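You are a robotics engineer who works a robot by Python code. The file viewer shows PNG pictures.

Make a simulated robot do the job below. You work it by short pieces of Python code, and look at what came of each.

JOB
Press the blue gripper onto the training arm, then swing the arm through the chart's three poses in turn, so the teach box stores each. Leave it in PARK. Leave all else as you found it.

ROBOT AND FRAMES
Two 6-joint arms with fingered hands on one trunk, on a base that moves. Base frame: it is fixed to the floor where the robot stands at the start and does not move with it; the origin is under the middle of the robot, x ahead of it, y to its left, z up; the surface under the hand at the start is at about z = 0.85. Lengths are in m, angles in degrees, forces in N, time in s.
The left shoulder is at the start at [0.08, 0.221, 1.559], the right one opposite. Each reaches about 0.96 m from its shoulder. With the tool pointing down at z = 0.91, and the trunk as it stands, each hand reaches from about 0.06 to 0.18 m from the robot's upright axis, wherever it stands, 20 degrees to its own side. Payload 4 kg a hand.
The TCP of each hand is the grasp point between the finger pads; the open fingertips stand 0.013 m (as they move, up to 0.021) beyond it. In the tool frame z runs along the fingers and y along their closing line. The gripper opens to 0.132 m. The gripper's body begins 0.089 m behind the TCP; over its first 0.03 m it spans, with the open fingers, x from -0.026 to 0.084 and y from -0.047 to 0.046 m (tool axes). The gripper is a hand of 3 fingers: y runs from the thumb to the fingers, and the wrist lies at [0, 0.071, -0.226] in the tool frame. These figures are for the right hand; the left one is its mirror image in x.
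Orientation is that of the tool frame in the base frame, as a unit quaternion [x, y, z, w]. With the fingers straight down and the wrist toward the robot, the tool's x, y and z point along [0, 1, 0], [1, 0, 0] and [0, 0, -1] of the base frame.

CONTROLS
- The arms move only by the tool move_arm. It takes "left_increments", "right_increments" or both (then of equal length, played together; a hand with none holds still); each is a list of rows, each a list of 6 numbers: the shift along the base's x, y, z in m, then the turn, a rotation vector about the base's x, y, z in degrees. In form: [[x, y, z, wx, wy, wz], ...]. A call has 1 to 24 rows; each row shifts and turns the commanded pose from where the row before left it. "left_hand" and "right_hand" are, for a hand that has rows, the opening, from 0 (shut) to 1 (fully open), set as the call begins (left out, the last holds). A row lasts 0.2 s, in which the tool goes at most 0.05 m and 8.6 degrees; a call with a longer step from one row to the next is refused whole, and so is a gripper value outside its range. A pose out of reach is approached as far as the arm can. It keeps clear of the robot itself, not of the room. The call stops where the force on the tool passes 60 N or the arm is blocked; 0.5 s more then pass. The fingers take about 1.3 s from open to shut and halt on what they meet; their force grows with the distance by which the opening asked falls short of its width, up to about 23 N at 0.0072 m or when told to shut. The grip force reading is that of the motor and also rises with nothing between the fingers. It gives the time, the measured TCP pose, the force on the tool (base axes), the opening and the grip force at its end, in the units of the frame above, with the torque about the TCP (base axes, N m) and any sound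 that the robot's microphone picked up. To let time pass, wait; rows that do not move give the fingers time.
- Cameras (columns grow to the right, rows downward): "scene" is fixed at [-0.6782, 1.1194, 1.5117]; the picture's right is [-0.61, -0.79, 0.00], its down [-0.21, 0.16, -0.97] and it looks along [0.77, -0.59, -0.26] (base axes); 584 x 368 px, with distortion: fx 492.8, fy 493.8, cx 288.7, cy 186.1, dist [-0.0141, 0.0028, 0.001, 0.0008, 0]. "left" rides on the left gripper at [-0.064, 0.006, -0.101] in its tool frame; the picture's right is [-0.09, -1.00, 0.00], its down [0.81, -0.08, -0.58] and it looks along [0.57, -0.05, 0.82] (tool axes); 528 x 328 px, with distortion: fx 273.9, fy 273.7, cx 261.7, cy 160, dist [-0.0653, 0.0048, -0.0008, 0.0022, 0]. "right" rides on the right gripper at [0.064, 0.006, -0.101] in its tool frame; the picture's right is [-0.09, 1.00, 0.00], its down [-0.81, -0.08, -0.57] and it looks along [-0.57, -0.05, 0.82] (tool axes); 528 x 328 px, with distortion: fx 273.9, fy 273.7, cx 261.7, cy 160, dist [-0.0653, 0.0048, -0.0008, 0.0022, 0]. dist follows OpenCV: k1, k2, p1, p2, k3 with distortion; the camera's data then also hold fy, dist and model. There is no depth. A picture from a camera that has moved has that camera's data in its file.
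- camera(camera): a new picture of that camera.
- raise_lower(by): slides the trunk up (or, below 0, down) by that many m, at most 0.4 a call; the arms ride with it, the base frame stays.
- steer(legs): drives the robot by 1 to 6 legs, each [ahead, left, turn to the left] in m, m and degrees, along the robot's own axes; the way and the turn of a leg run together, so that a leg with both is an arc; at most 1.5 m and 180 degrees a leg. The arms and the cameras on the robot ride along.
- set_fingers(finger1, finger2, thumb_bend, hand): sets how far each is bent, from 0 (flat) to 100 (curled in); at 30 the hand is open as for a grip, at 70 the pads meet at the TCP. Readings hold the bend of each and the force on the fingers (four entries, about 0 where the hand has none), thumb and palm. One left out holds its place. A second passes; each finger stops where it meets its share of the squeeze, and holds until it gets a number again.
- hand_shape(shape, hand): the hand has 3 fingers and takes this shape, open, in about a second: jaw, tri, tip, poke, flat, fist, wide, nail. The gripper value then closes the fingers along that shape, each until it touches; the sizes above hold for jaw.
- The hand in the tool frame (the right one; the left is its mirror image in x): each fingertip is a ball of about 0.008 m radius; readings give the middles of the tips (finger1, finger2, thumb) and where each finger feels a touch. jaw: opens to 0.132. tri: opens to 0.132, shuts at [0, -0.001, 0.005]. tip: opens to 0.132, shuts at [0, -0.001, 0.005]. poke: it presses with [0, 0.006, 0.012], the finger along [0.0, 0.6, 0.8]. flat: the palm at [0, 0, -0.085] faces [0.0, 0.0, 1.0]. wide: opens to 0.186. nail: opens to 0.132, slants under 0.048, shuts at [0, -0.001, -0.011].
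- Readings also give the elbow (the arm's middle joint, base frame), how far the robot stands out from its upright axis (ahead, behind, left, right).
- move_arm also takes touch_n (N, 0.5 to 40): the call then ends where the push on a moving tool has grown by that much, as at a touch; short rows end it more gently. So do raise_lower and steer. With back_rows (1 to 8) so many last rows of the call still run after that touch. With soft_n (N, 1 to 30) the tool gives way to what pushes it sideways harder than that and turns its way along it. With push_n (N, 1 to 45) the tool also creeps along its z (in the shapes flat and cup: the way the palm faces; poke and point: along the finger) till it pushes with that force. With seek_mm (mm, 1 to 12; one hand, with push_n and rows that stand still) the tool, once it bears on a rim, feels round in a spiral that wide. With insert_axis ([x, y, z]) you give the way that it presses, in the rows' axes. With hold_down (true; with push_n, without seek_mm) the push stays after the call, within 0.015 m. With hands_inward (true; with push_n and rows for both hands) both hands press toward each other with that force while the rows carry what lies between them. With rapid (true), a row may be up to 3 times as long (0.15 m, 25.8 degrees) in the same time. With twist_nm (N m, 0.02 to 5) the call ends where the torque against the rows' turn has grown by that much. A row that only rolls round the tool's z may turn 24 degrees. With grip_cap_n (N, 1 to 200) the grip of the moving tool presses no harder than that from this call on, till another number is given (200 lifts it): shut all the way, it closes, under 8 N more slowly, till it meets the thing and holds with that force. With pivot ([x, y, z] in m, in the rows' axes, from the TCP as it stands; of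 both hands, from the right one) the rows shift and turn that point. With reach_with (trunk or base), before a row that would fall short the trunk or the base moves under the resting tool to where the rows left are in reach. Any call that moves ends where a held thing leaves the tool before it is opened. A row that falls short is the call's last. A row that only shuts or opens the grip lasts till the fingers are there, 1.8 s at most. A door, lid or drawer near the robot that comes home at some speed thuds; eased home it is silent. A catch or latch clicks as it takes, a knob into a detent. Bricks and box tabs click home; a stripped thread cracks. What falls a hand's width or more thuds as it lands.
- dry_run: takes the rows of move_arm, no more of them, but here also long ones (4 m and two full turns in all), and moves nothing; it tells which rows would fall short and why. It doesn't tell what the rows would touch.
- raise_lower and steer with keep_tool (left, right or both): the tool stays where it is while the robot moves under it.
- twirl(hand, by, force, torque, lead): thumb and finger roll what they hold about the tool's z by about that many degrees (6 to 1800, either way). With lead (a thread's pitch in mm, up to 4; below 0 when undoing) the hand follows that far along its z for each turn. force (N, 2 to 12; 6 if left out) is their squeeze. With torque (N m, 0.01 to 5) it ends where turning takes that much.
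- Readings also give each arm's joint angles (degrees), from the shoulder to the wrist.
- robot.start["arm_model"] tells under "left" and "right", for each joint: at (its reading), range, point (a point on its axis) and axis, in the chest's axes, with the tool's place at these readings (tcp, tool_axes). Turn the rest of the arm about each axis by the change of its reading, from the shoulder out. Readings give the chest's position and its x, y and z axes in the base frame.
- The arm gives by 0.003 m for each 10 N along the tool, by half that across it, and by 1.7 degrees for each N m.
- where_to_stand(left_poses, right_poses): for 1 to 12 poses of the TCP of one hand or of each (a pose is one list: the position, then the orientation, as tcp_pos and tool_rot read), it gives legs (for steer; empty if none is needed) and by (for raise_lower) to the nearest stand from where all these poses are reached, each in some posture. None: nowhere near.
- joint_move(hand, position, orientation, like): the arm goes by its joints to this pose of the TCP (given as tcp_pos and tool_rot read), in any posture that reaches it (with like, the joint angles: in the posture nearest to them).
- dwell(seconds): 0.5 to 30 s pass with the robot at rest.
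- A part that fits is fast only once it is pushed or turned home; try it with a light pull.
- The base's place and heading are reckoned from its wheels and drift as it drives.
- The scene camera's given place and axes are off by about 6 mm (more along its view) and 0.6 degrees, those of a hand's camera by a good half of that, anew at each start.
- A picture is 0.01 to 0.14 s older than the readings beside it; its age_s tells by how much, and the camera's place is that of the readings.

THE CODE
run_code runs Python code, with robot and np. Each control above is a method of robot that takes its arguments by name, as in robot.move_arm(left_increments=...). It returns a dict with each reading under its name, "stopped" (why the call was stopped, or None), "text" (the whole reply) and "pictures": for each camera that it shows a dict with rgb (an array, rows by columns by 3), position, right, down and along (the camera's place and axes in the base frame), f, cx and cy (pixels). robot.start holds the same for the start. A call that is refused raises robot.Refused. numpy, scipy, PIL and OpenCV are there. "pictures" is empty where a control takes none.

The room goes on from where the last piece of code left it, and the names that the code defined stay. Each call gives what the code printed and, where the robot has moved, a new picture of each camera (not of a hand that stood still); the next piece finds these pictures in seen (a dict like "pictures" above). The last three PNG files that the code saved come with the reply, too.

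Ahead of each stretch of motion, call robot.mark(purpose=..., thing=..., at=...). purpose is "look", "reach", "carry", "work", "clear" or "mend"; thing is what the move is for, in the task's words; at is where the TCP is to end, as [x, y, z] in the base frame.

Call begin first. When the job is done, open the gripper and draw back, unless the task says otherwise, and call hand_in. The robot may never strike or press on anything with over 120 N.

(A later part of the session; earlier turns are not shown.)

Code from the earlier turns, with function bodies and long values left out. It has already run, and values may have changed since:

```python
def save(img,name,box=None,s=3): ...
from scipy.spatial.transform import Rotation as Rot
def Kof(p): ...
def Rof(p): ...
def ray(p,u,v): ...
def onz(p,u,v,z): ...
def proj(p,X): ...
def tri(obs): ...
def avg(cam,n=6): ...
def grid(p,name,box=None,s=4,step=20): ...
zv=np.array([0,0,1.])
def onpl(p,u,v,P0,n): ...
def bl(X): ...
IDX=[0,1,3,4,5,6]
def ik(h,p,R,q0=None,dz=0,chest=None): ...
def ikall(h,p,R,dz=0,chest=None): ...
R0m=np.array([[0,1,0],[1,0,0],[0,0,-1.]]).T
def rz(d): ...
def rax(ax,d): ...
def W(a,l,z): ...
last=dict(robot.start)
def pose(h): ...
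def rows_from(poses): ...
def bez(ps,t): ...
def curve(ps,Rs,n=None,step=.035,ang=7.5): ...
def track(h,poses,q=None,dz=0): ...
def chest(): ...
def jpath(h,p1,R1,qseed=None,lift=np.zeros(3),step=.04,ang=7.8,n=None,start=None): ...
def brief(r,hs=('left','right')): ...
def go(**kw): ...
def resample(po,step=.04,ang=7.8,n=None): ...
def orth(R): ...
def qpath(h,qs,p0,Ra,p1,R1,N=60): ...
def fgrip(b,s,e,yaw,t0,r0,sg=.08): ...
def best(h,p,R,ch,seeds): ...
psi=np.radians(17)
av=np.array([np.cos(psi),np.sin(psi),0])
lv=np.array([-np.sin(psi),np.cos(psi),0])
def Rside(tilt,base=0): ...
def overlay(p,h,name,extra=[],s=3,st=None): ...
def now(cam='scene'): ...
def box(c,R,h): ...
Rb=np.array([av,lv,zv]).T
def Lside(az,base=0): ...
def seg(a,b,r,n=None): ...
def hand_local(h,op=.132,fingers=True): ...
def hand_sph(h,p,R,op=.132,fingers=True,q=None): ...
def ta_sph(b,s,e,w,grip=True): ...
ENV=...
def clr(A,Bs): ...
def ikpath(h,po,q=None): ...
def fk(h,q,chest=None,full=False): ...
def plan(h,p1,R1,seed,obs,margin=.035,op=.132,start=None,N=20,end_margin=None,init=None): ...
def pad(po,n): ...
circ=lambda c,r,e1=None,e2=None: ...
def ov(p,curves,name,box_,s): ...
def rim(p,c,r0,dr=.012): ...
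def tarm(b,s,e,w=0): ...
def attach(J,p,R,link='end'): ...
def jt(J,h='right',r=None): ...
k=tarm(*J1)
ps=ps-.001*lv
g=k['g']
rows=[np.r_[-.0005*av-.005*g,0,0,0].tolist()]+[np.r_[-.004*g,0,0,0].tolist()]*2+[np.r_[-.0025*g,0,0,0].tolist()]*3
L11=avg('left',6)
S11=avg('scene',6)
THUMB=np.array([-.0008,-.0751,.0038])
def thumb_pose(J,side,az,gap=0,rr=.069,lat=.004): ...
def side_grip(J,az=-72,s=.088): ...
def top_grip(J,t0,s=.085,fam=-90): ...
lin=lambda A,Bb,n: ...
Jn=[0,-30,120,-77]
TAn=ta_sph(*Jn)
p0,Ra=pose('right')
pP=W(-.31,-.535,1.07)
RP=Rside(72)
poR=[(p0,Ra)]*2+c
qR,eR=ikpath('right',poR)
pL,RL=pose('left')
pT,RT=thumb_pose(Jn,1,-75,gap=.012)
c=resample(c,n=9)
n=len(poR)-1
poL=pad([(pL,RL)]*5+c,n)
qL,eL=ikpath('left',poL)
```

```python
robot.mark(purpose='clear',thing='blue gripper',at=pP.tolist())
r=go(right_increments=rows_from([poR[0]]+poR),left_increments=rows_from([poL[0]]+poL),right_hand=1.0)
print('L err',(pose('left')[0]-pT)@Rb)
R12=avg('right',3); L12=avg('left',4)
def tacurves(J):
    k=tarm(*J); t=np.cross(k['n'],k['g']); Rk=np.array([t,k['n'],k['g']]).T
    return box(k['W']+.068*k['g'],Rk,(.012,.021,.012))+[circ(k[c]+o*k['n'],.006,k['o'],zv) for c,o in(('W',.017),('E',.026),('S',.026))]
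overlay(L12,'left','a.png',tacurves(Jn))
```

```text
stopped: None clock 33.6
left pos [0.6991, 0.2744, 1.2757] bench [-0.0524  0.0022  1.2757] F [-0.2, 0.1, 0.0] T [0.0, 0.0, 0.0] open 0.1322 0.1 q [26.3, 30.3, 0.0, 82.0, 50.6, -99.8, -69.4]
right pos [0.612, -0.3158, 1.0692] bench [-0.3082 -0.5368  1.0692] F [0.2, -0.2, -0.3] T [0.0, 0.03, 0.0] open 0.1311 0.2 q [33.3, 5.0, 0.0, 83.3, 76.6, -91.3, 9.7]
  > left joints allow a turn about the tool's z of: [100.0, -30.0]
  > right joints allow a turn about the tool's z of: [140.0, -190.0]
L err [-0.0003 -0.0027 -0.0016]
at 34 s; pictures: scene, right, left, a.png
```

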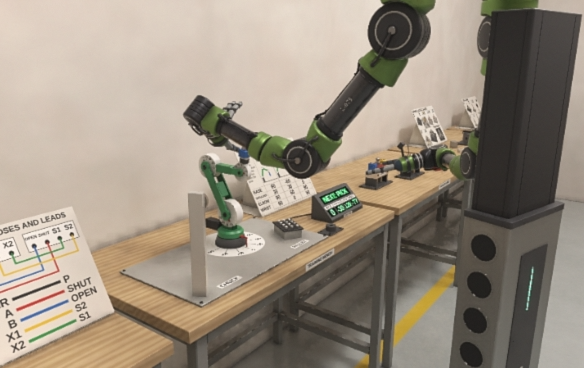

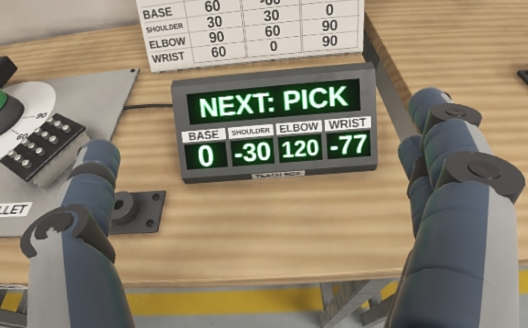

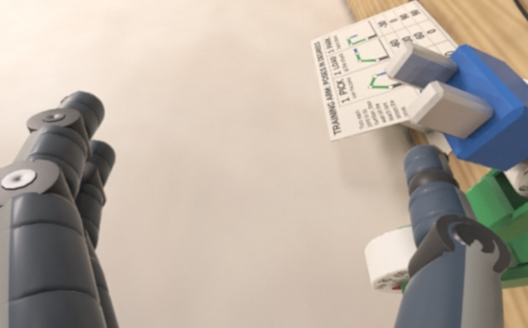

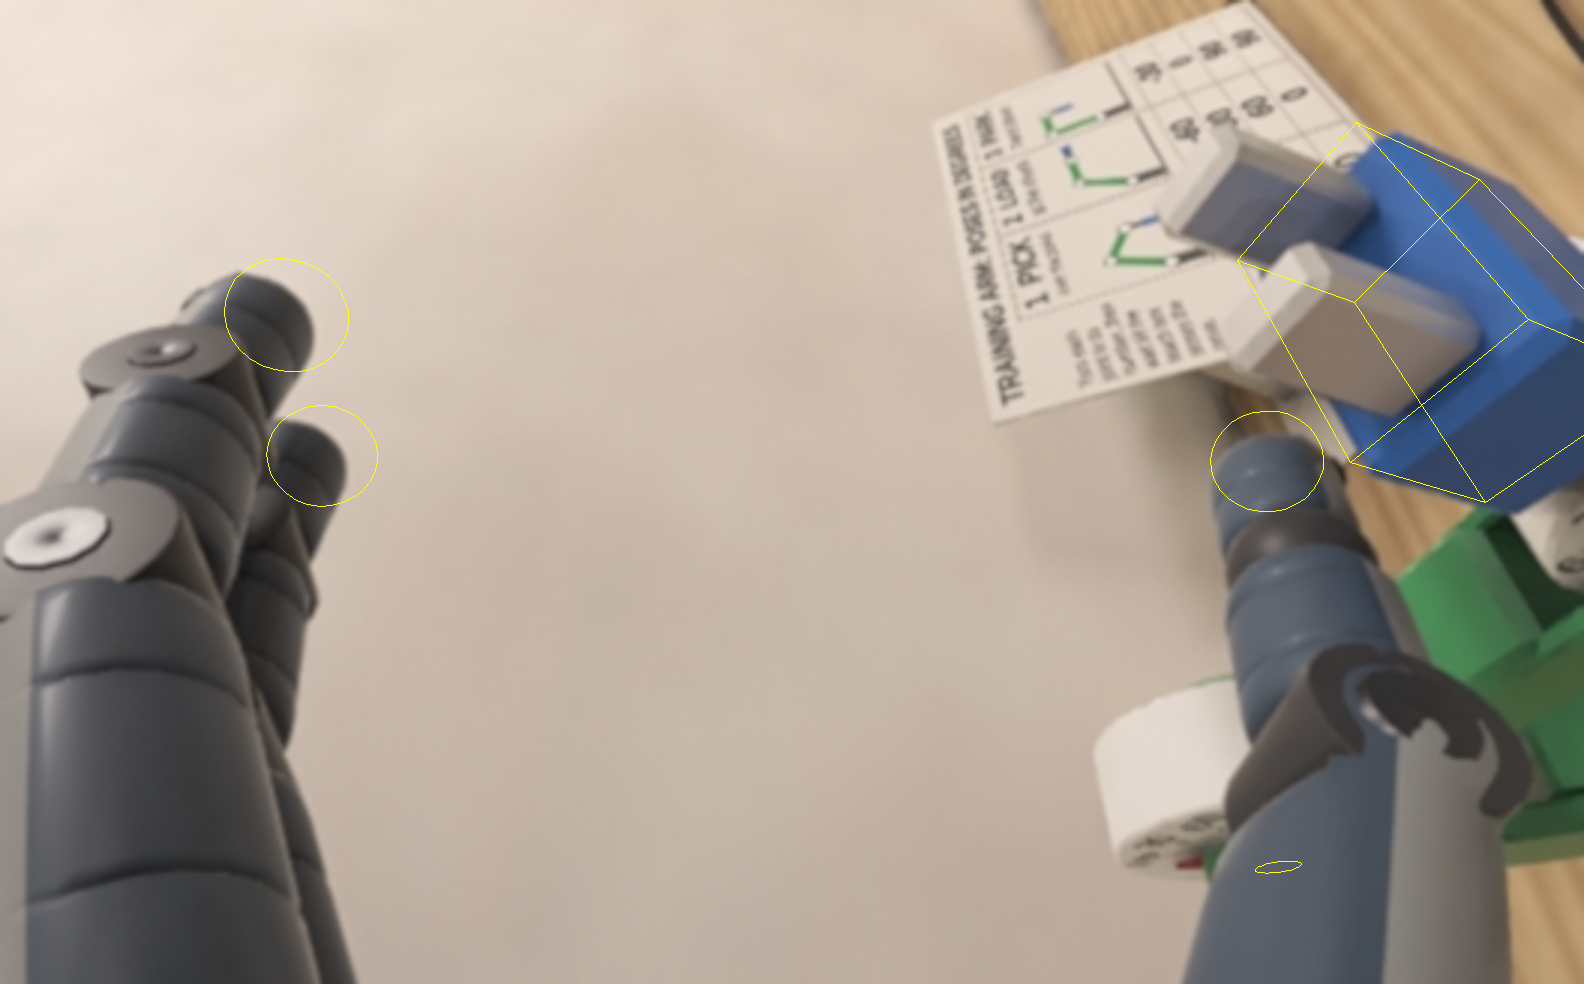

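```python
TD=np.array([0,-.2,.98])
def tdir(J):
    k=tarm(*J); t=np.cross(k['g'],k['n'])
    return t if t@(tarm(J[0],J[1],J[2],J[3]+1)['g']-k['g'])>0 else -t
def thumb_fl(J,side,az,gap=0,rr=.046,deep=.005):
    k=tarm(*J); P_=k['W']+rr*k['g']-side*(.024+gap)*tdir(J); R=Lside(az,J[0])
    return P_+deep*(R@TD)-R@THUMB,R
def boxpic(name='box.png'):
    p=robot.camera(camera='right')['pictures']['right']; save(p['rgb'],name,(150,55,400,195),3); return p
po=[pose('left'),thumb_fl(Jn,1,-75,gap=.008,rr=.056,deep=.002),thumb_fl(Jn,1,-75,gap=.003)]+[thumb_fl([0,-30,120,w],1,-75) for w in(-71,-62,-53,-45)]
robot.mark(purpose='work',thing='training arm wrist',at=thumb_fl([0,-30,120,60],1,-75)[0].tolist())
r=go(left_increments=rows_from(po)+[[0]*6]*2)
print('mean',np.array(r['left_mean force'])@Rb,'err',(pose('left')[0]-po[-1][0])@Rb,r['left_finger forces'],r.get('left_touch'))
boxpic()
```

```text
stopped: None clock 35.6
left pos [0.6736, 0.2598, 1.2543] bench [-0.081  -0.0043  1.2543] F [1.3, 1.0, 1.0] T [0.08, -0.17, 0.01] open 0.1306 0.0 q [26.1, 24.8, 0.0, 87.0, 50.6, -99.3, -69.6]
  > left joints allow a turn about the tool's z of: [90.0, -30.0]
mean [1.9937 0.0911 1.26  ] err [ 0.0005 -0.0005  0.0028] [0.0, 0.0, 0.0, 0.0, 2.3, 0.0] [None, None, [-0.0047, -0.0824, 0.002]]
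at 36 s; pictures: scene, left, box.png
```

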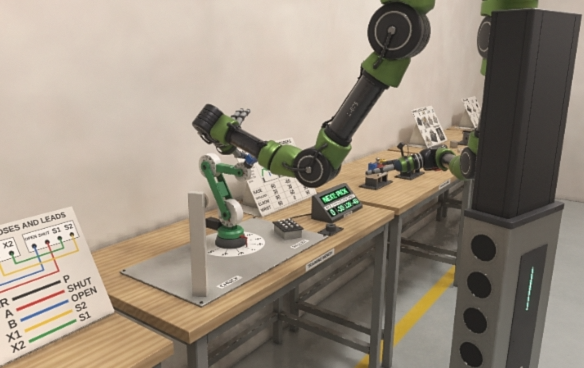

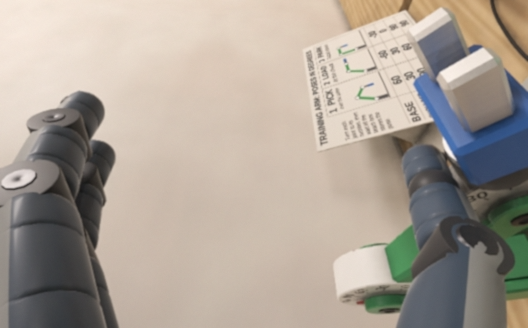

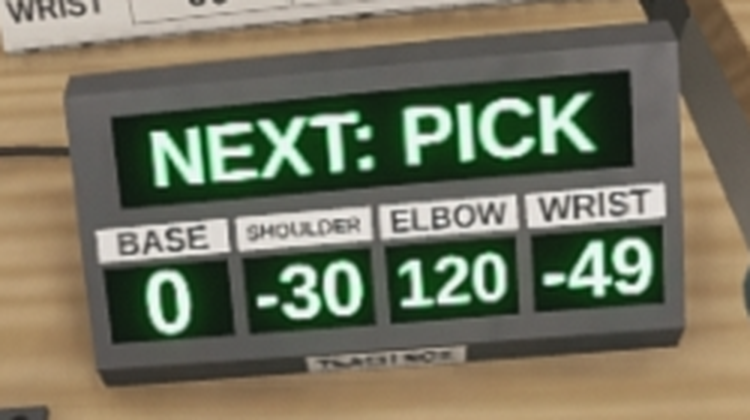

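```python
po=[pose('left')]+[thumb_fl([0,-30,120,w],1,-75) for w in np.linspace(-45,58,11)[1:]]
r=go(left_increments=rows_from(po)+[[0]*6]*2)
print('mean',np.array(r['left_mean force'])@Rb,'err',(pose('left')[0]-po[-1][0])@Rb,r['left_finger forces'],r.get('left_touch'))
boxpic()
```

```text
stopped: None clock 38.4
left pos [0.6432, 0.2512, 1.1739] bench [-0.1126 -0.0037  1.1739] F [-1.4, -1.0, 0.1] T [-0.1, 0.08, -0.03] open 0.1318 0.0 q [26.8, 18.2, 0.0, 83.2, 50.1, -93.7, -78.0]
  > left joints allow a turn about the tool's z of: [80.0, -40.0]
mean [-1.4758 -0.6886  1.51  ] err [-0.0019  0.0002 -0.0018] [0.0, 0.1, 0.0, 0.1, 1.6, 0.0] [None, None, [0.0068, -0.0795, 0.0042]]
at 38 s; pictures: scene, left, box.png
```

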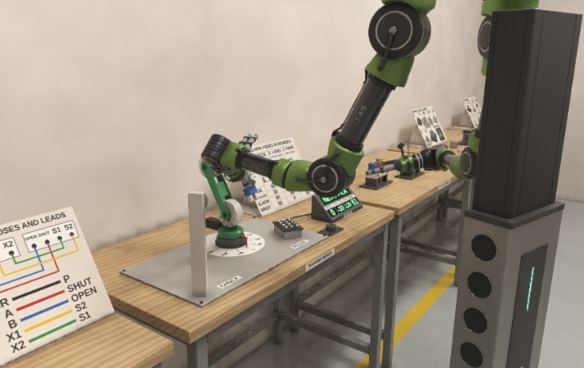

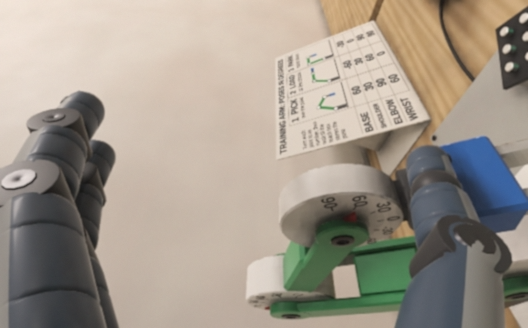

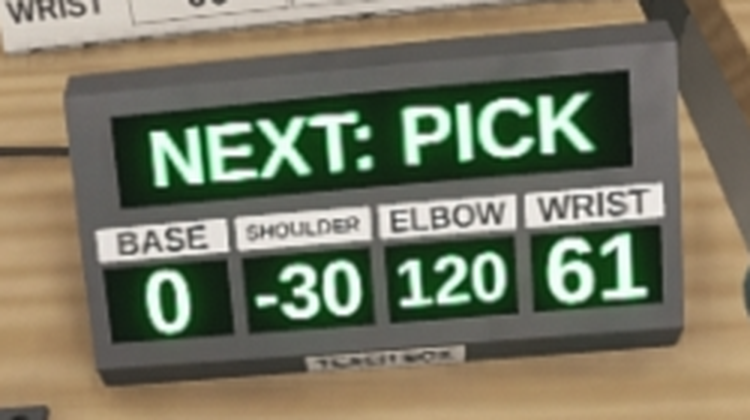

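```python
Jn=[0,-30,120,61]; TAn=ta_sph(*Jn)
pL,RL=pose('left'); pG,RG=side_grip(Jn[:3],-75); t=tdir(Jn)
c=curve([pL,pL-.012*t-.07*RL[:,2],pL-.11*RL[:,2]+.02*av,pG-.085*RG[:,2]-.01*av,pG],[RL,RG],n=60); po=resample(c,step=.022)
qL,eL=ikpath('left',po); print(len(po)-1,np.round(eL,1))
cs=np.round([clr(hand_sph('left',*a,q=q),np.r_[TAn,ENV]) for a,q in zip(po,qL)],3); print('L clear',cs)
for p,R in po: print(bl(p+R@THUMB))
print(robot.dry_run(left_increments=rows_from(po))['text'])
```

```text
11 [0. 0. 0. 0. 0. 0. 0. 0. 0. 0. 0. 0.]
L clear [0.    0.01  0.021 0.033 0.025 0.019 0.019 0.023 0.028 0.036 0.024 0.019]
[-0.1127 -0.0077  1.0988]
[-0.1196  0.0117  1.1001]
[-0.1233  0.0319  1.1002]
[-0.121   0.0522  1.0979]
[-0.109   0.0672  1.0915]
[-0.091   0.0714  1.0828]
[-0.0726  0.0678  1.0744]
[-0.0553  0.0593  1.0671]
[-0.0397  0.0473  1.061 ]
[-0.026   0.0325  1.0565]
[-0.0147  0.0156  1.0537]
[-0.0058 -0.003   1.0528]
every row is in reach
left fingertips at the last pose, as now bent (base frame): [[0.737, 0.278, 1.202], [0.757, 0.291, 1.202], [0.747, 0.285, 1.052]]
at 38 s; pictures: scene
```

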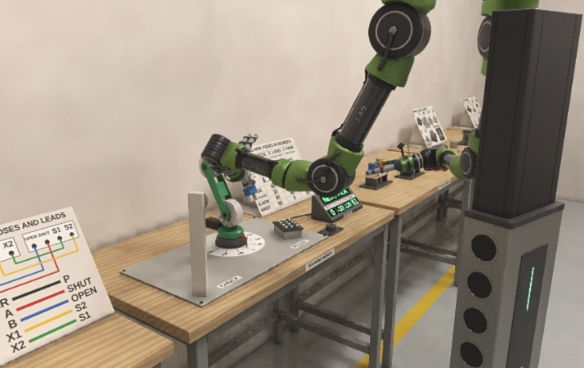

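```python
robot.mark(purpose='reach',thing='training arm forearm',at=pG.tolist())
r=go(left_increments=rows_from(po[:5]))
pL,RL=pose('left')
po2=[(pL,RL)]+po[5:]
r=go(left_increments=rows_from(po2),left_hand=.5)
print('err',(pose('left')[0]-pG)@Rb)
L13=avg('left',4)
def fcurves(J):
    k=tarm(*J); return box(k['E']+.0775*k['u'],k['RF']@Rb,(.0375,.015,.013))
overlay(L13,'left','a.png',tacurves(Jn)+fcurves(Jn)); boxpic()
```

```text
stopped: None clock 39.8
left pos [0.6257, 0.3244, 1.1677] bench [-0.1079  0.0715  1.1677] F [-0.4, 0.7, 0.1] T [0.03, 0.03, 0.01] open 0.1319 0.1 q [34.8, 21.4, 0.0, 77.5, 50.8, -98.1, -85.2]
  > left joints allow a turn about the tool's z of: [80.0, -30.0]
stopped: None clock 41.7
left pos [0.7437, 0.2864, 1.1271] bench [-0.0062  0.0006  1.1271] F [0.3, -1.0, 0.6] T [0.01, -0.01, -0.02] open 0.0655 0.1 q [25.4, 39.3, 0.0, 41.1, 51.1, -78.7, -93.1]
  > left joints allow a turn about the tool's z of: [70.0, -20.0]
err [-0.0002 -0.0002 -0.0008]
at 42 s; pictures: scene, left, a.png, box.png
```

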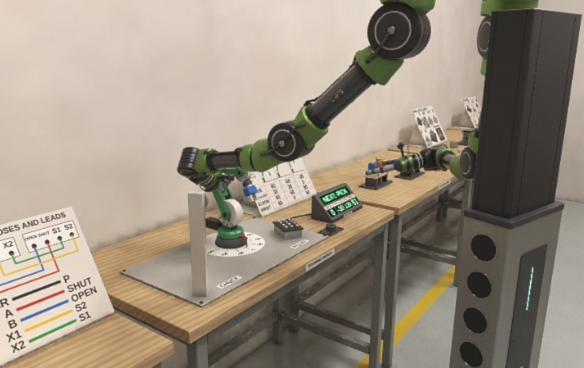

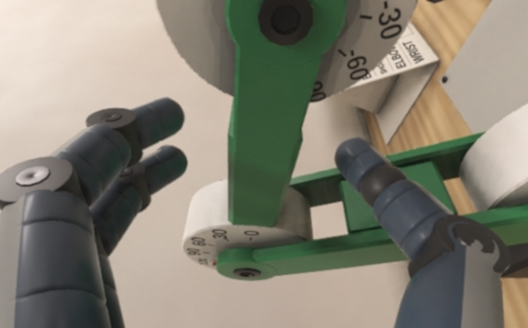

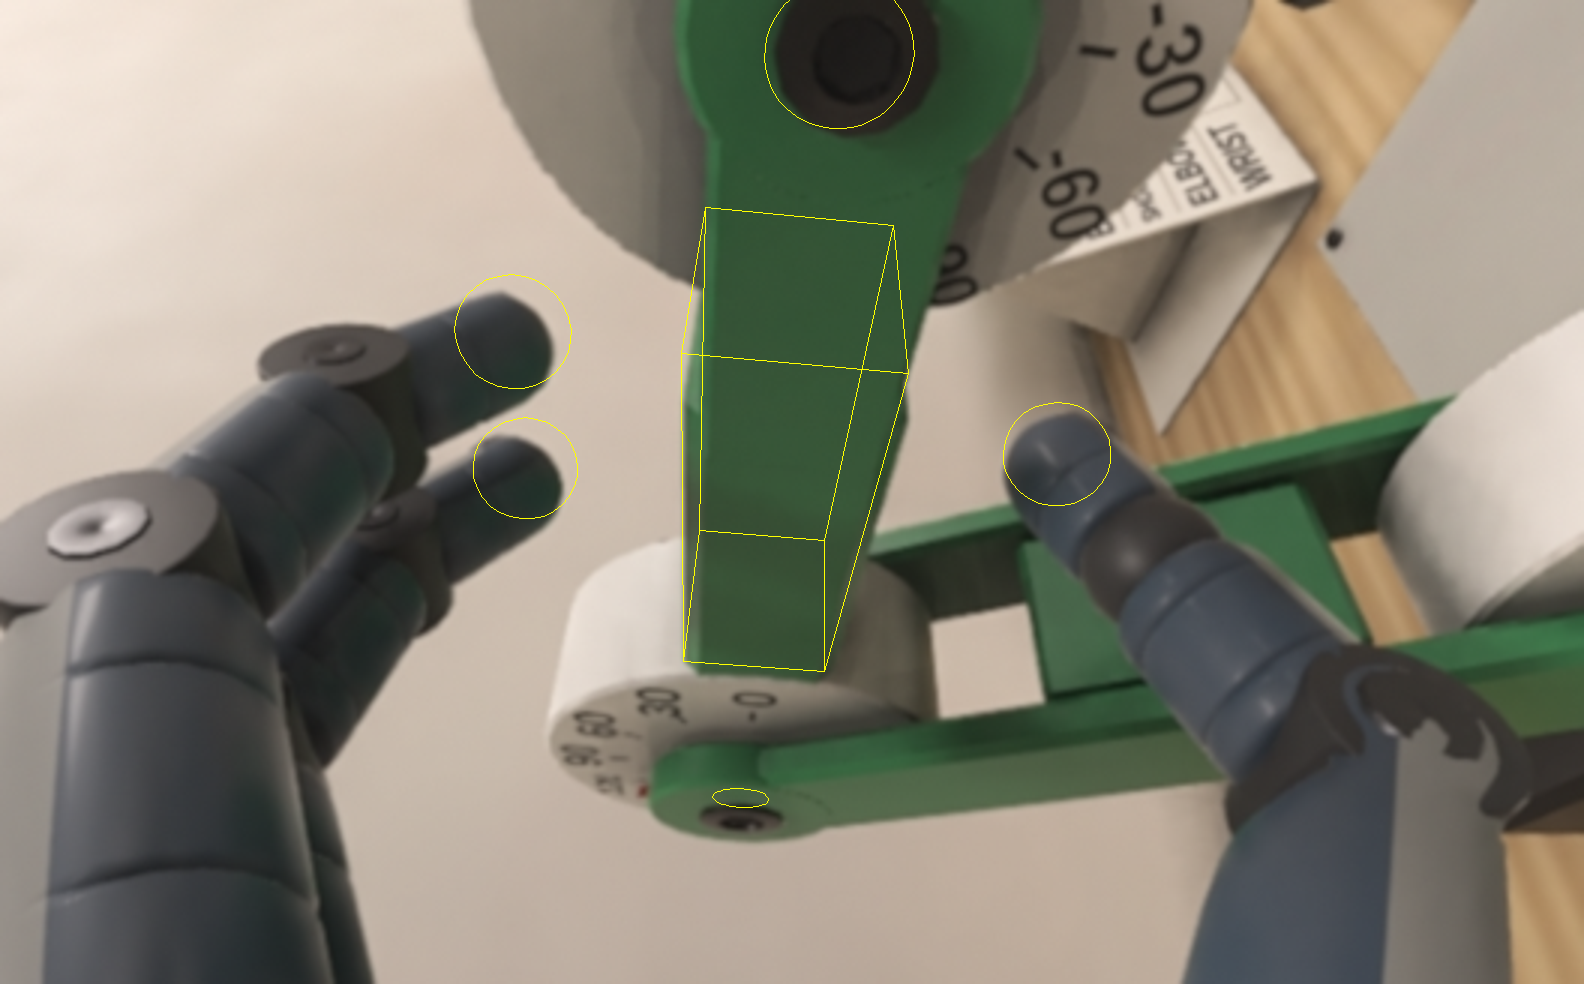

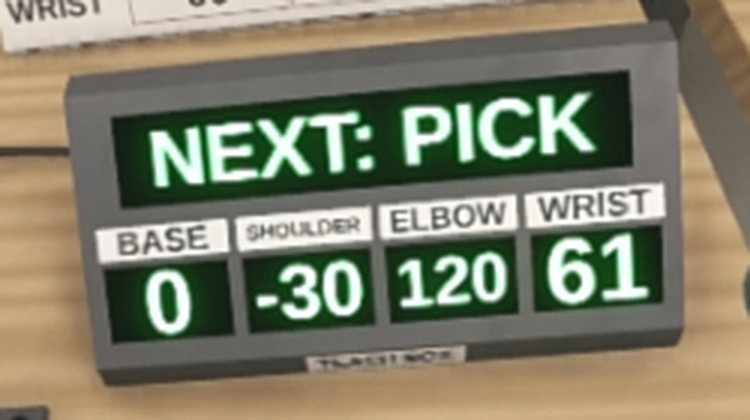

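```python
r=go(left_increments=[[0]*6],left_hand=0)
print(r['left_finger forces'],r['left_fingertips'],r.get('left_touch'))
Jc=np.array([0,-30,120.]); gp=pose('left'); fhold=attach(Jc,*gp,link='f'); tips0=np.array(r['left_fingertips'])
def jt(J,h='left',r=None):
    r=r or last; F=np.array(r.get(h+'_mean force',r[h+'_ft_force'])); T=np.array(r[h+'_ft_torque']); p=np.array(r[h+'_tcp_pos']); k=tarm(*J)
    return np.round([-(zv@(T+np.cross(p-k['S'],F)))]+[k['n']@(T+np.cross(p-k[c],F)) for c in 'SE'],2)
if min(r['left_finger forces'][:2])>4:
    Ja=[0,-20,115]
    po=[fhold(J) for J in lin(Jc,Ja,4)]
    robot.mark(purpose='work',thing='training arm to PICK',at=fhold([60,30,90])[0].tolist())
    r=go(left_increments=rows_from(po)+[[0]*6]*2,touch_n=30)
    print('mean',np.array(r['left_mean force'])@Rb,'err',(pose('left')[0]-po[-1][0])@Rb,np.degrees(Rot.from_matrix(pose('left')[1]@po[-1][1].T).as_rotvec())@Rb,r['left_finger forces'],r['left_fingertips'],jt(Ja))
boxpic()
```

```text
stopped: None clock 44.6
left pos [0.7435, 0.2859, 1.1269] bench [-0.0066  0.0002  1.1269] F [1.5, -3.4, 0.8] T [-0.07, 0.0, 0.01] open 0.0231 22.9 q [25.4, 39.2, 0.0, 41.3, 51.2, -78.8, -93.1]
  > left joints allow a turn about the tool's z of: [70.0, -20.0]
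[10.3, 10.3, 0.0, 0.0, 22.2, 0.0] [[-0.0125, 0.0189, 0.0053], [0.0122, 0.0189, 0.0049], [0.0001, -0.0188, 0.003]] [[-0.0103, 0.0132, 0.0044], [0.0125, 0.0124, 0.0051], [0.0005, -0.0142, 0.0026]]
stopped: None clock 46.6
left pos [0.7201, 0.2799, 1.1305] bench [-0.0307  0.0013  1.1305] F [11.3, -1.7, -6.9] T [0.02, -0.02, 0.03] open 0.023 22.7 q [25.9, 30.8, 0.0, 56.3, 51.2, -79.8, -92.3]
  > left joints allow a turn about the tool's z of: [70.0, -40.0]
mean [10.6887 -5.4325 -7.42  ] err [ 0.0039  0.0011 -0.0019] [ 0.5614 -0.2766  0.1582] [9.0, 8.6, 0.1, 0.0, 25.4, 0.0] [[-0.0121, 0.017, 0.0053], [0.0116, 0.0172, 0.005], [0.0003, -0.0208, 0.0049]] [-0.11  1.49 -0.77]
at 47 s; pictures: scene, left, box.png
```

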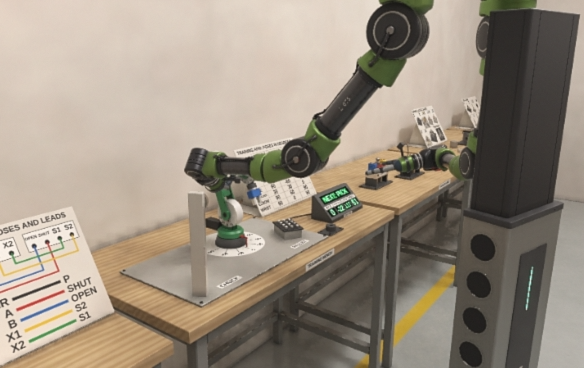

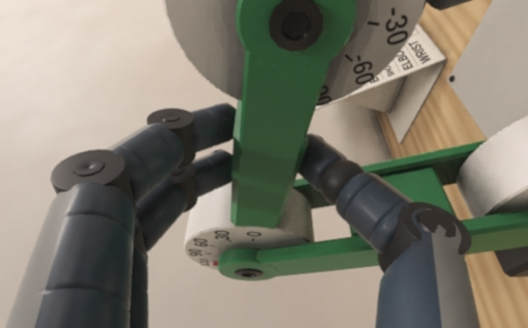

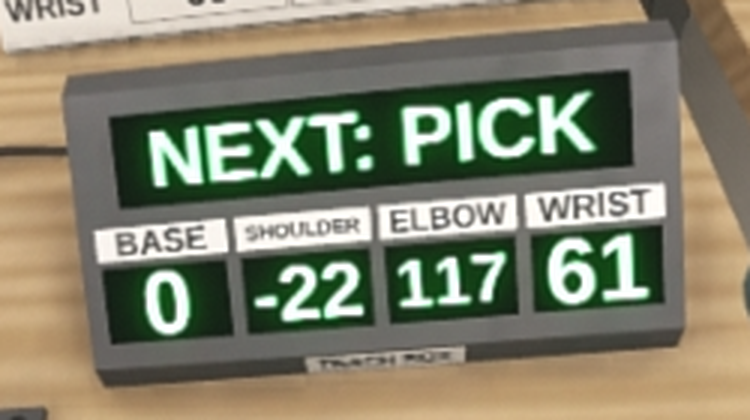

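```python
Jb=np.array([60.5,31,88.5]); Ja=np.array(Ja,float)
Js=[]
for t in np.linspace(0,1,41):
    u=min(1,t/.85); b=max(0,(t-.1)/.9)
    Js.append([Jb[0]*b**1.4,Ja[1]+(Jb[1]-Ja[1])*u,Ja[2]+(Jb[2]-Ja[2])*u])
po=resample([fhold(J) for J in Js],step=.018,ang=5.5)
# ease the end
po=po[:-1]+curve([po[-2][0],po[-1][0]],[po[-2][1],po[-1][1]],n=2)[1:]
qL,eL=ikpath('left',po); Rs_=hand_sph('right',*pose('right'),q=last['right_joint angles'])
print(len(po)-1,np.round(eL,1),np.round([clr(hand_sph('left',*a,.03,q=q),np.r_[ENV,Rs_]) for a,q in zip(po,qL)],3), clr(ta_sph(60,30,90,61),np.r_[ENV[:-1],Rs_]))
t=robot.dry_run(left_increments=rows_from(po))['text']; print(t)
if 'every row' in t:
    r=go(left_increments=rows_from(po)+[[0]*6]*2)
    print('mean',np.array(r['left_mean force'])@Rb,'err',(pose('left')[0]-po[-1][0])@Rb,r['left_finger forces'],r['left_fingertips'],jt(Jb))
boxpic()
```

```text
15 [0. 0. 0. 0. 0. 0. 0. 0. 0. 0. 0. 0. 0. 0. 0. 0.] [0.05  0.044 0.042 0.046 0.065 0.093 0.125 0.156 0.156 0.157 0.145 0.132 0.123 0.117 0.115 0.113] 0.033338296970380044
every row is in reach
left fingertips at the last pose, as now bent (base frame): [[0.708, 0.101, 1.091], [0.706, 0.122, 1.103], [0.71, 0.13, 1.064]]
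stopped: None clock 50.1
left pos [0.7015, 0.1239, 1.0797] bench [-0.0941 -0.1424  1.0797] F [0.4, 9.7, -0.5] T [0.11, -0.06, 0.02] open 0.0235 22.8 q [-19.4, 5.9, 0.0, 78.1, -56.3, -44.5, 36.1]
  > left joints allow a turn about the tool's z of: [140.0, -170.0]
mean [ 3.3453  9.7792 -1.47  ] err [-0.0005  0.0071 -0.0016] [7.6, 9.5, 0.1, 0.0, 23.3, 0.1] [[-0.0122, 0.0165, 0.0036], [0.0116, 0.0172, 0.005], [0.0003, -0.0208, 0.0049]] [ 0.37  0.73 -0.7 ]
at 50 s; pictures: scene, left, box.png
```

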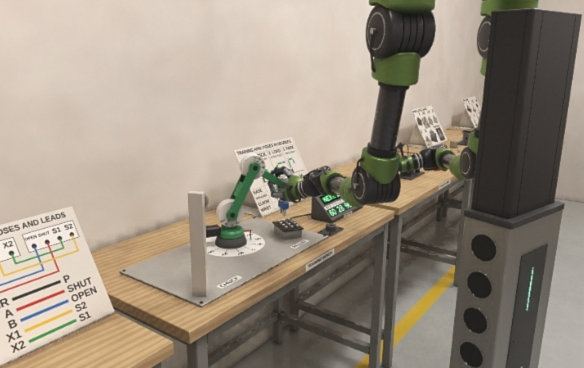

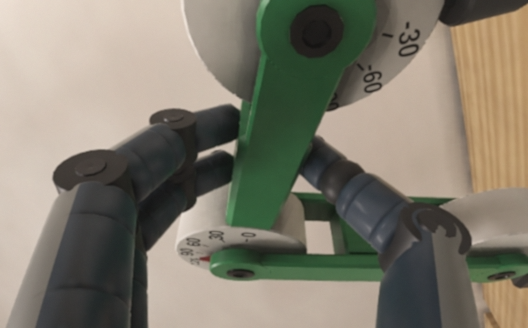

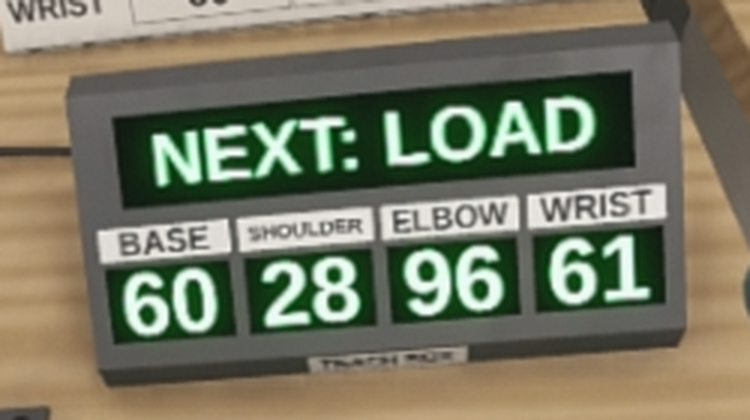

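```python
print(r['text'][-300:])
def lead(Jnow,Js,still=2,step=.018,ang=5.5,run=True,**kw):
    f=attach(np.array(Jnow,float),*pose('left'),link='f')
    po=resample([f(J) for J in Js],step=step,ang=ang)
    po=po[:-1]+curve([po[-2][0],po[-1][0]],[po[-2][1],po[-1][1]],n=2)[1:]
    qL,eL=ikpath('left',po); Rs_=hand_sph('right',*pose('right'),q=last['right_joint angles'])
    cs=np.round([clr(hand_sph('left',*a,.03,q=q),np.r_[ENV,Rs_]) for a,q in zip(po,qL)],3); print(len(po)-1,np.round(eL,1),cs)
    t=robot.dry_run(left_increments=rows_from(po))['text']; print(t.split('\n')[0])
    if run and 'every row' in t and cs.min()>.02:
        r=go(left_increments=rows_from(po)+[[0]*6]*still,**kw)
        print('mean',np.array(r.get('left_mean force',r['left_ft_force']))@Rb,'err',(pose('left')[0]-po[-1][0])@Rb,r['left_finger forces'],r['left_fingertips'],jt(Js[-1]))
        return r
r=lead([60,28,96],lin([60,28,96],[60,30,89.5],10),still=5)
boxpic()
```

```text
w a turn about the tool's z of: [140.0, -170.0]
trunk travel left (down, up): [-0.811, 0.029]
robot x, y, heading: [0.002, 0.002, 0.1]
stands out: [0.721, 0.29, 0.314, 0.505]
chest position: [0.0035, 0.0013, 1.5588]
chest axes: [[1.0, 0.0001, -0.0024], [-0.0001, 1.0, -0.0009], [0.0024, 0.0009, 1.0]]
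2 [0. 0. 0.] [0.114 0.114 0.113]
every row is in reach
stopped: None clock 51.5
left pos [0.7014, 0.1181, 1.0849] bench [-0.0959 -0.148   1.0849] F [0.7, 13.1, -0.9] T [0.17, -0.04, 0.04] open 0.0235 22.7 q [-20.0, 5.8, 0.0, 79.8, -51.2, -45.4, 35.1]
  > left joints allow a turn about the tool's z of: [150.0, -160.0]
mean [ 4.446 11.806 -1.02 ] err [0.0028 0.0025 0.0018] [7.1, 9.3, 0.1, 0.0, 23.7, 0.0] [[-0.0122, 0.0165, 0.0036], [0.0116, 0.0172, 0.005], [0.0003, -0.0208, 0.0049]] [ 0.36  1.06 -0.79]
at 52 s; pictures: scene, left, box.png
```

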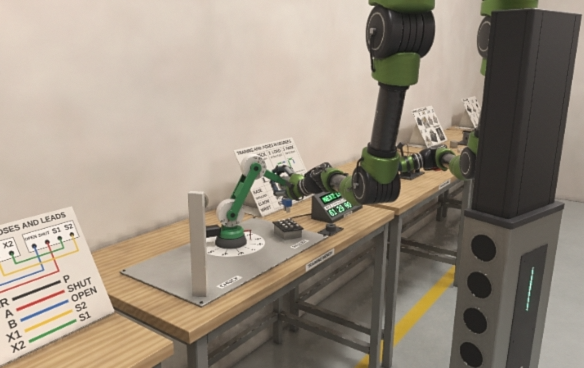

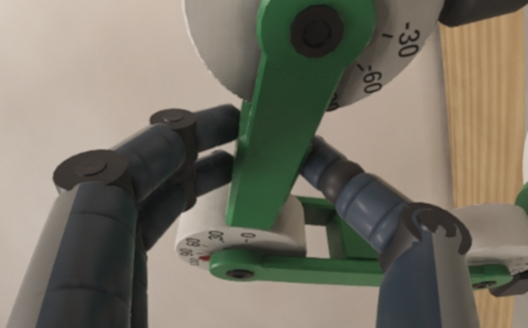

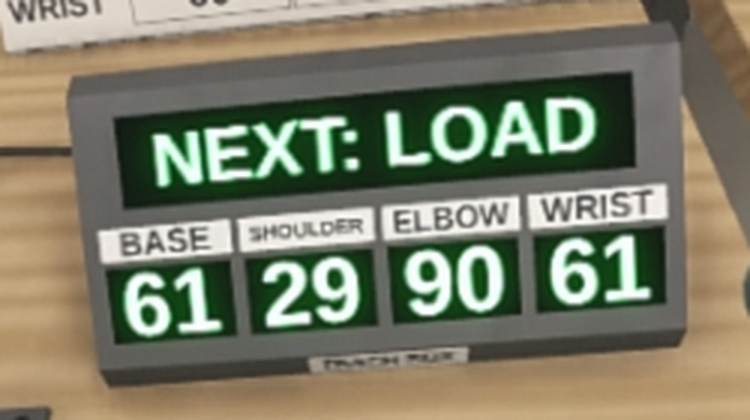

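```python
Jnow=np.array([61,29,90.])
Js=[[61+(2-61)*t,29+1*min(1,t/.8),90-31*min(1,t/.8)] for t in np.linspace(0,1,41)]
robot.mark(purpose='work',thing='training arm to LOAD',at=attach(Jnow,*pose('left'),link='f')(Js[-1])[0].tolist())
r=lead(Jnow,Js,still=0,ang=6)
boxpic()
```

```text
13 [0. 0. 0. 0. 0. 0. 0. 0. 0. 0. 0. 0. 0. 0.] [0.115 0.122 0.131 0.14  0.151 0.163 0.175 0.189 0.173 0.147 0.121 0.093 0.079 0.066]
every row is in reach
stopped: None clock 54.7
left pos [0.5708, 0.2234, 1.1274] bench [-0.19   -0.0091  1.1274] F [8.9, 1.1, -8.3] T [0.07, -0.13, 0.06] open 0.0225 23.2 q [27.4, 4.6, 0.0, 95.0, 48.8, -94.0, -75.0]
  > left joints allow a turn about the tool's z of: [90.0, -40.0]
mean [ 8.8327 -1.5502 -8.3   ] err [ 0.001  -0.0071 -0.0032] [6.7, 8.9, 0.0, 0.0, 23.9, 0.0] [[-0.0122, 0.015, 0.0049], [0.0116, 0.0172, 0.005], [0.0003, -0.0208, 0.0049]] [ 2.07  0.42 -0.24]
at 55 s; pictures: scene, left, box.png
```

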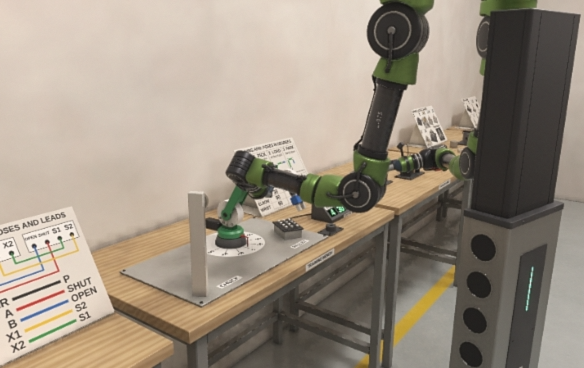

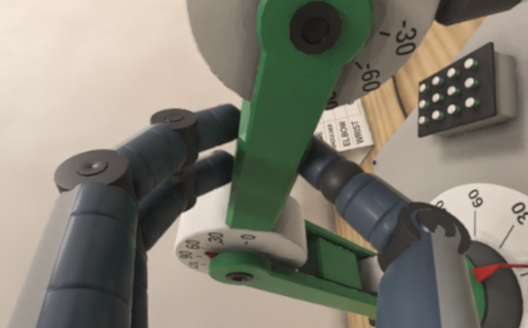

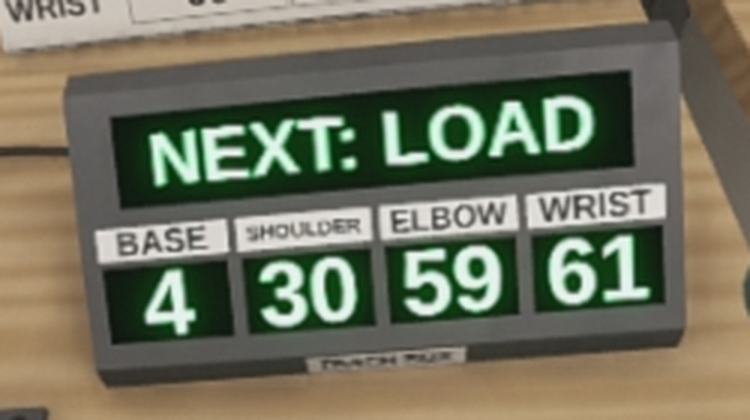

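```python
Jn=[4,30,59,61]
robot.mark(purpose='reach',thing='training arm wrist',at=thumb_fl(Jn,-1,-77,gap=.005,rr=.048)[0].tolist())
r=go(left_increments=[[0]*6],left_hand=1.0)
L14=avg('left',4); overlay(L14,'left','a.png',tacurves(Jn)+fcurves(Jn)); boxpic()
TAn=ta_sph(*Jn)
p1,R1_=thumb_fl(Jn,-1,-77,gap=.005,rr=.048); pL,RL=pose('left')
po=resample(curve([pL,(pL+p1)/2-.004*zv,p1],[RL,R1_],n=20),step=.02)+[thumb_fl(Jn[:3]+[w],-1,-77,rr=.047) for w in np.linspace(58,3,7)]
qL,eL=ikpath('left',po); print(np.round(eL,1),np.round(qL)[[0,-1]])
print(np.round([clr(hand_sph('left',*a,q=q),ENV) for a,q in zip(po,qL)],3)); print(np.round([clr(hand_sph('left',*a),TAn) for a in po[:6]],3))
```

```text
stopped: None clock 57.8
left pos [0.5708, 0.2232, 1.1269] bench [-0.19   -0.0093  1.1269] F [-0.1, -1.1, -0.4] T [0.01, -0.01, -0.02] open 0.1316 0.0 q [27.3, 4.9, 0.0, 94.4, 48.6, -93.6, -75.0]
  > left joints allow a turn about the tool's z of: [80.0, -40.0]
[0. 0. 0. 0. 0. 0. 0. 0. 0. 0. 0.] [[ 27.   5.   0.  93.  48. -93. -75.]
 [ 28. -10.   0. 117.  50. -97. -73.]]
[0.071 0.085 0.1   0.116 0.122 0.128 0.135 0.142 0.149 0.155 0.162]
[ 0.041  0.034  0.019  0.002 -0.004 -0.008]
at 58 s; pictures: scene, left, a.png, box.png
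```

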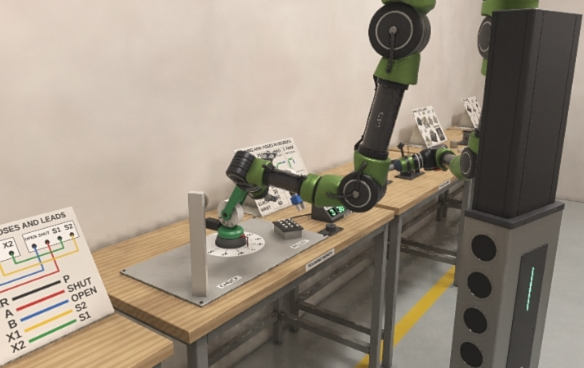

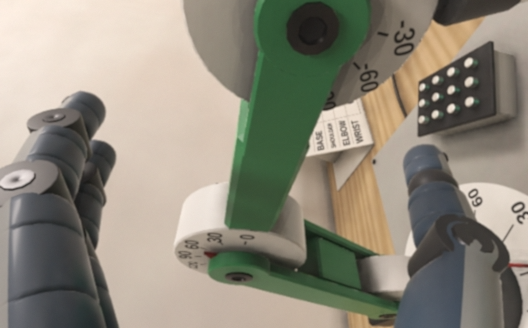

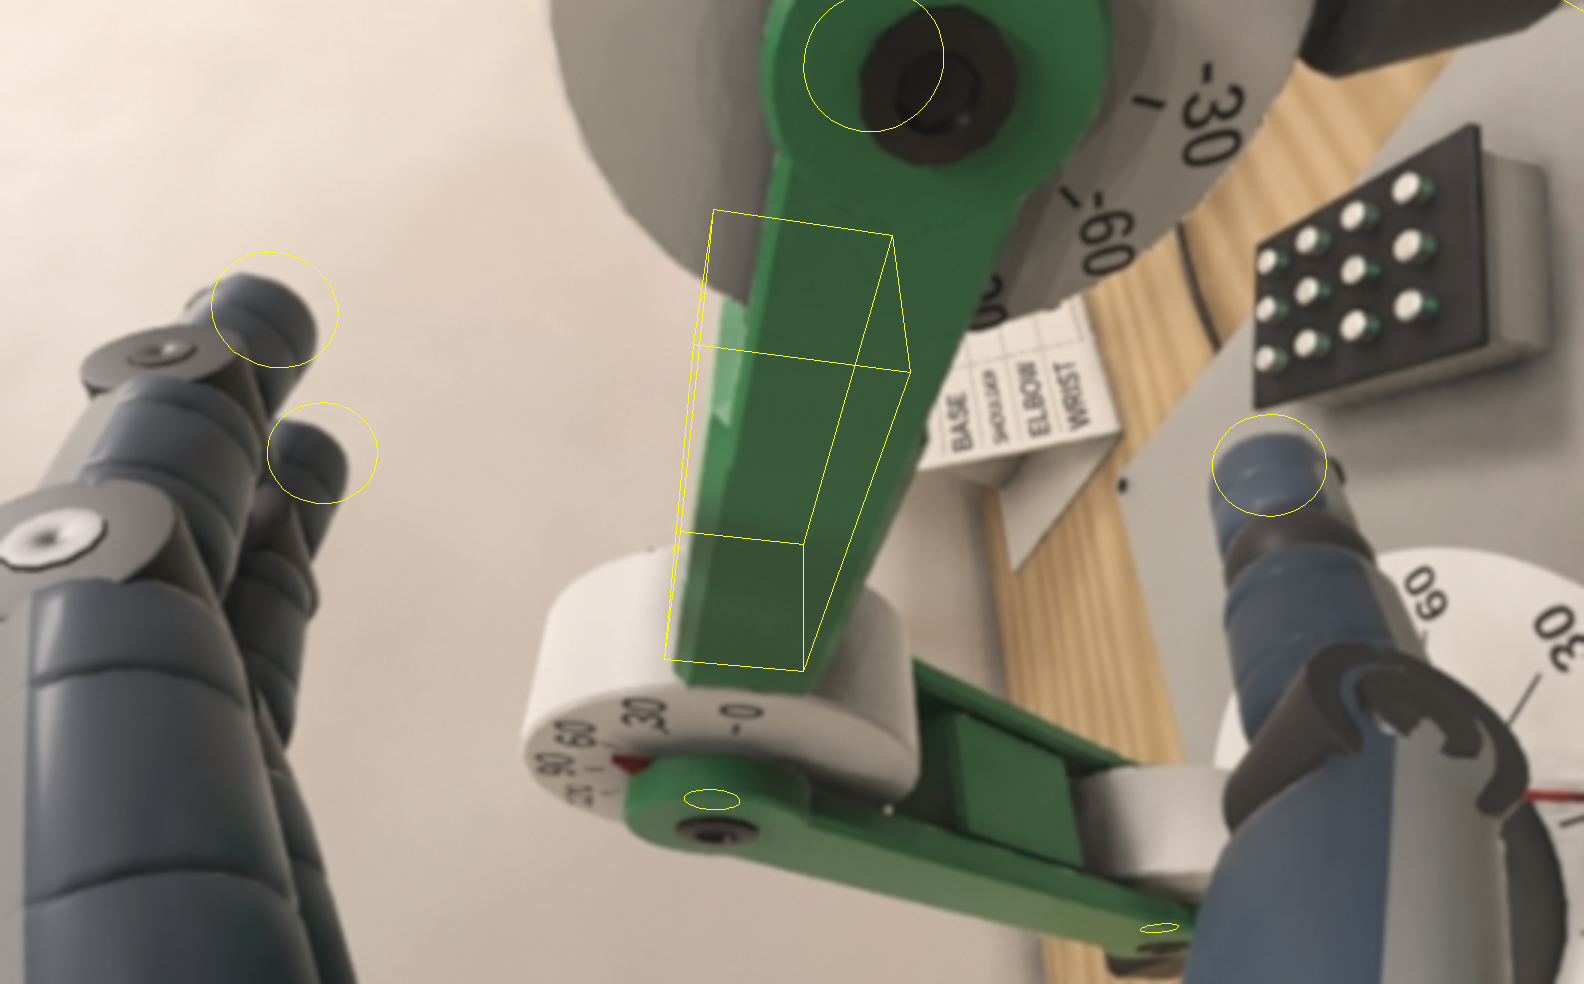

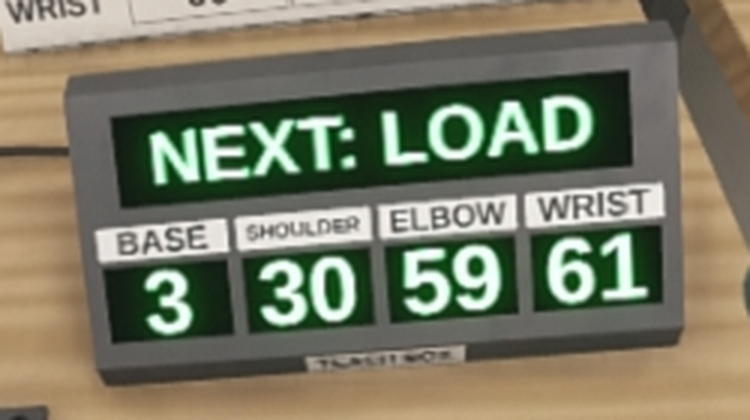

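```python
k0=tarm(0,-30,120); c0=onpl(L13,285.5,18,k0['W']+.017*k0['n'],k0['n']); bias=c0-(k0['W']+.017*k0['n']); print('bias at start',bias@Rb)
k1=tarm(3.3,30,59); c1=onpl(L14,312.7,28.5,k1['W']+.017*k1['n'],k1['n']); dW=c1-(k1['W']+.017*k1['n']); print('now',dW@Rb)
dW=dW-bias
Jn=[3.3,30,59,61]
sh=lambda pr:(pr[0]+dW,pr[1])
p1,R1_=sh(thumb_fl(Jn,-1,-77,gap=.005,rr=.049)); pL,RL=pose('left')
po=resample(curve([pL,(pL+p1)/2-.008*zv,p1],[RL,R1_],n=20),step=.02)+[sh(thumb_fl(Jn[:3]+[w],-1,-77,rr=.047)) for w in np.linspace(58,4,7)]
t=robot.dry_run(left_increments=rows_from(po))['text']; print(t.split('\n')[0])
if 'every row' in t:
    robot.mark(purpose='work',thing='training arm wrist',at=po[-1][0].tolist())
    r=go(left_increments=rows_from(po)+[[0]*6]*2)
    print('mean',np.array(r['left_mean force'])@Rb,'err',(pose('left')[0]-po[-1][0])@Rb,r['left_finger forces'],r.get('left_touch'))
boxpic()
```

```text
bias at start [-0.0004 -0.     -0.0015]
now [-0.0006 -0.     -0.0055]
every row is in reach
stopped: None clock 60.2
left pos [0.4747, 0.1832, 1.1767] bench [-0.2936 -0.0194  1.1767] F [3.8, 2.4, -2.6] T [0.14, -0.23, -0.08] open 0.1316 0.1 q [29.4, -10.1, 0.0, 117.5, 50.8, -98.3, -74.8]
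  > left joints allow a turn about the tool's z of: [80.0, -30.0]
mean [ 3.9892  1.2482 -2.07  ] err [-0.0024  0.0009  0.0025] [0.0, 0.0, 0.0, 0.0, 5.5, 0.0] [None, None, [-0.0076, -0.0625, -0.0198]]
at 60 s; pictures: scene, left, box.png
```

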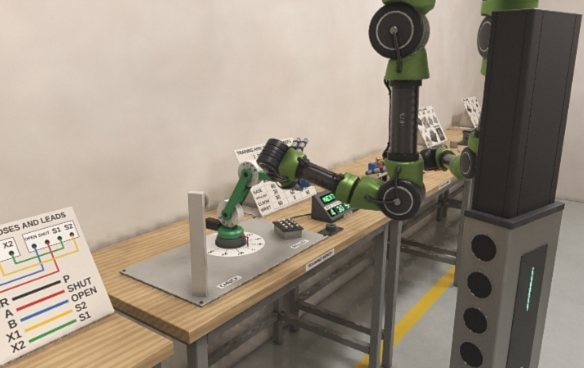

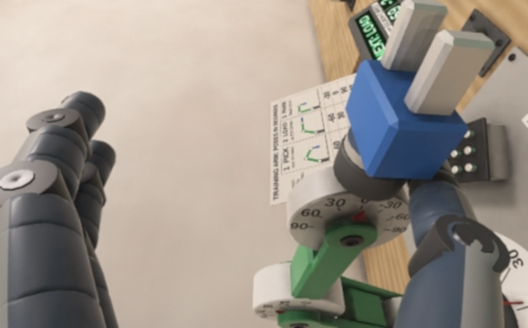

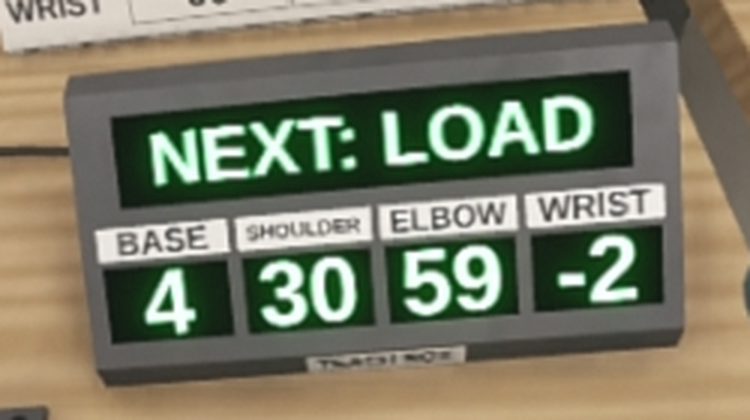

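```python
Jn=[3.7,30,59,-2]; TAn=ta_sph(*Jn); TAn[:,2]-=.003
pL,RL=pose('left')
for t0 in(30,38):
    pG,RG=top_grip(Jn[:3],t0); pG=pG-.003*zv
    c=[(pL,RL)]+curve([pL-.008*zv+.005*av,pL-.03*zv+.03*av,pG+.005*zv-.04*av,pG],[RL,RG],n=40); po=resample(c,step=.02,ang=7.8)
    qL,eL=ikpath('left',po); print(t0,len(po)-1,np.round(eL,1)); print(np.round(qL)[::2][:,IDX])
    print(np.round([clr(hand_sph('left',*a,q=q),np.r_[TAn,ENV]) for a,q in zip(po,qL)],3))
    T4=track('left',[top_grip(J,t0) for J in lin([3,30,60],[-60,30,60],2)+lin([-60,30,60],[-30,0,90],2)[1:]],qL[-1]); print(T4)
```

```text
30 13 [0. 0. 0. 0. 0. 0. 0. 0. 0. 0. 0. 0. 0. 0.]
[[  29.  -10.  117.   51.  -98.  -75.]
 [  26.   -8.  119.   39.  -98.  -73.]
 [  19.   -6.  124.   23. -100.  -69.]
 [  11.   -3.  125.    6. -104.  -67.]
 [   3.    1.  124.  -11. -107.  -66.]
 [  -5.    5.  119.  -29. -110.  -67.]
 [ -11.   10.  111.  -45. -112.  -68.]]
[0.001 0.009 0.009 0.011 0.016 0.021 0.027 0.033 0.035 0.032 0.029 0.029 0.026 0.021]
[[ -14.   11.  107.  -53. -111.  -68.    0.]
 [   8.    3.  118.  -29.  -81. -104.    0.]
 [  27.   15.  102.    9.  -69. -148.    0.]
 [  16.   12.  109.  -12.  -74. -124.    0.]
 [   5.   16.  104.  -30.  -82. -103.    0.]]
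38 13 [0. 0. 0. 0. 0. 0. 0. 0. 0. 0. 0. 0. 0. 0.]
[[  29.  -10.  117.   51.  -98.  -75.]
 [  25.   -9.  120.   39.  -97.  -73.]
 [  19.   -8.  125.   23.  -97.  -69.]
 [  10.   -6.  127.    5.  -99.  -65.]
 [   1.   -2.  126.  -13. -102.  -63.]
 [  -7.    1.  121.  -31. -104.  -62.]
 [ -14.    6.  113.  -48. -106.  -62.]]
[0.001 0.009 0.008 0.01  0.015 0.02  0.027 0.033 0.028 0.024 0.02  0.016 0.013 0.008]
[[ -16.    7.  109.  -56. -105.  -61.    0.]
 [   9.   -2.  120.  -27.  -72.  -99.    0.]
 [  30.   13.  102.   17.  -65. -149.    0.]
 [  18.    9.  111.   -7.  -67. -122.    0.]
 [   6.   12.  107.  -28.  -74.  -98.    0.]]
at 60 s; pictures: none, as the robot has not moved
```

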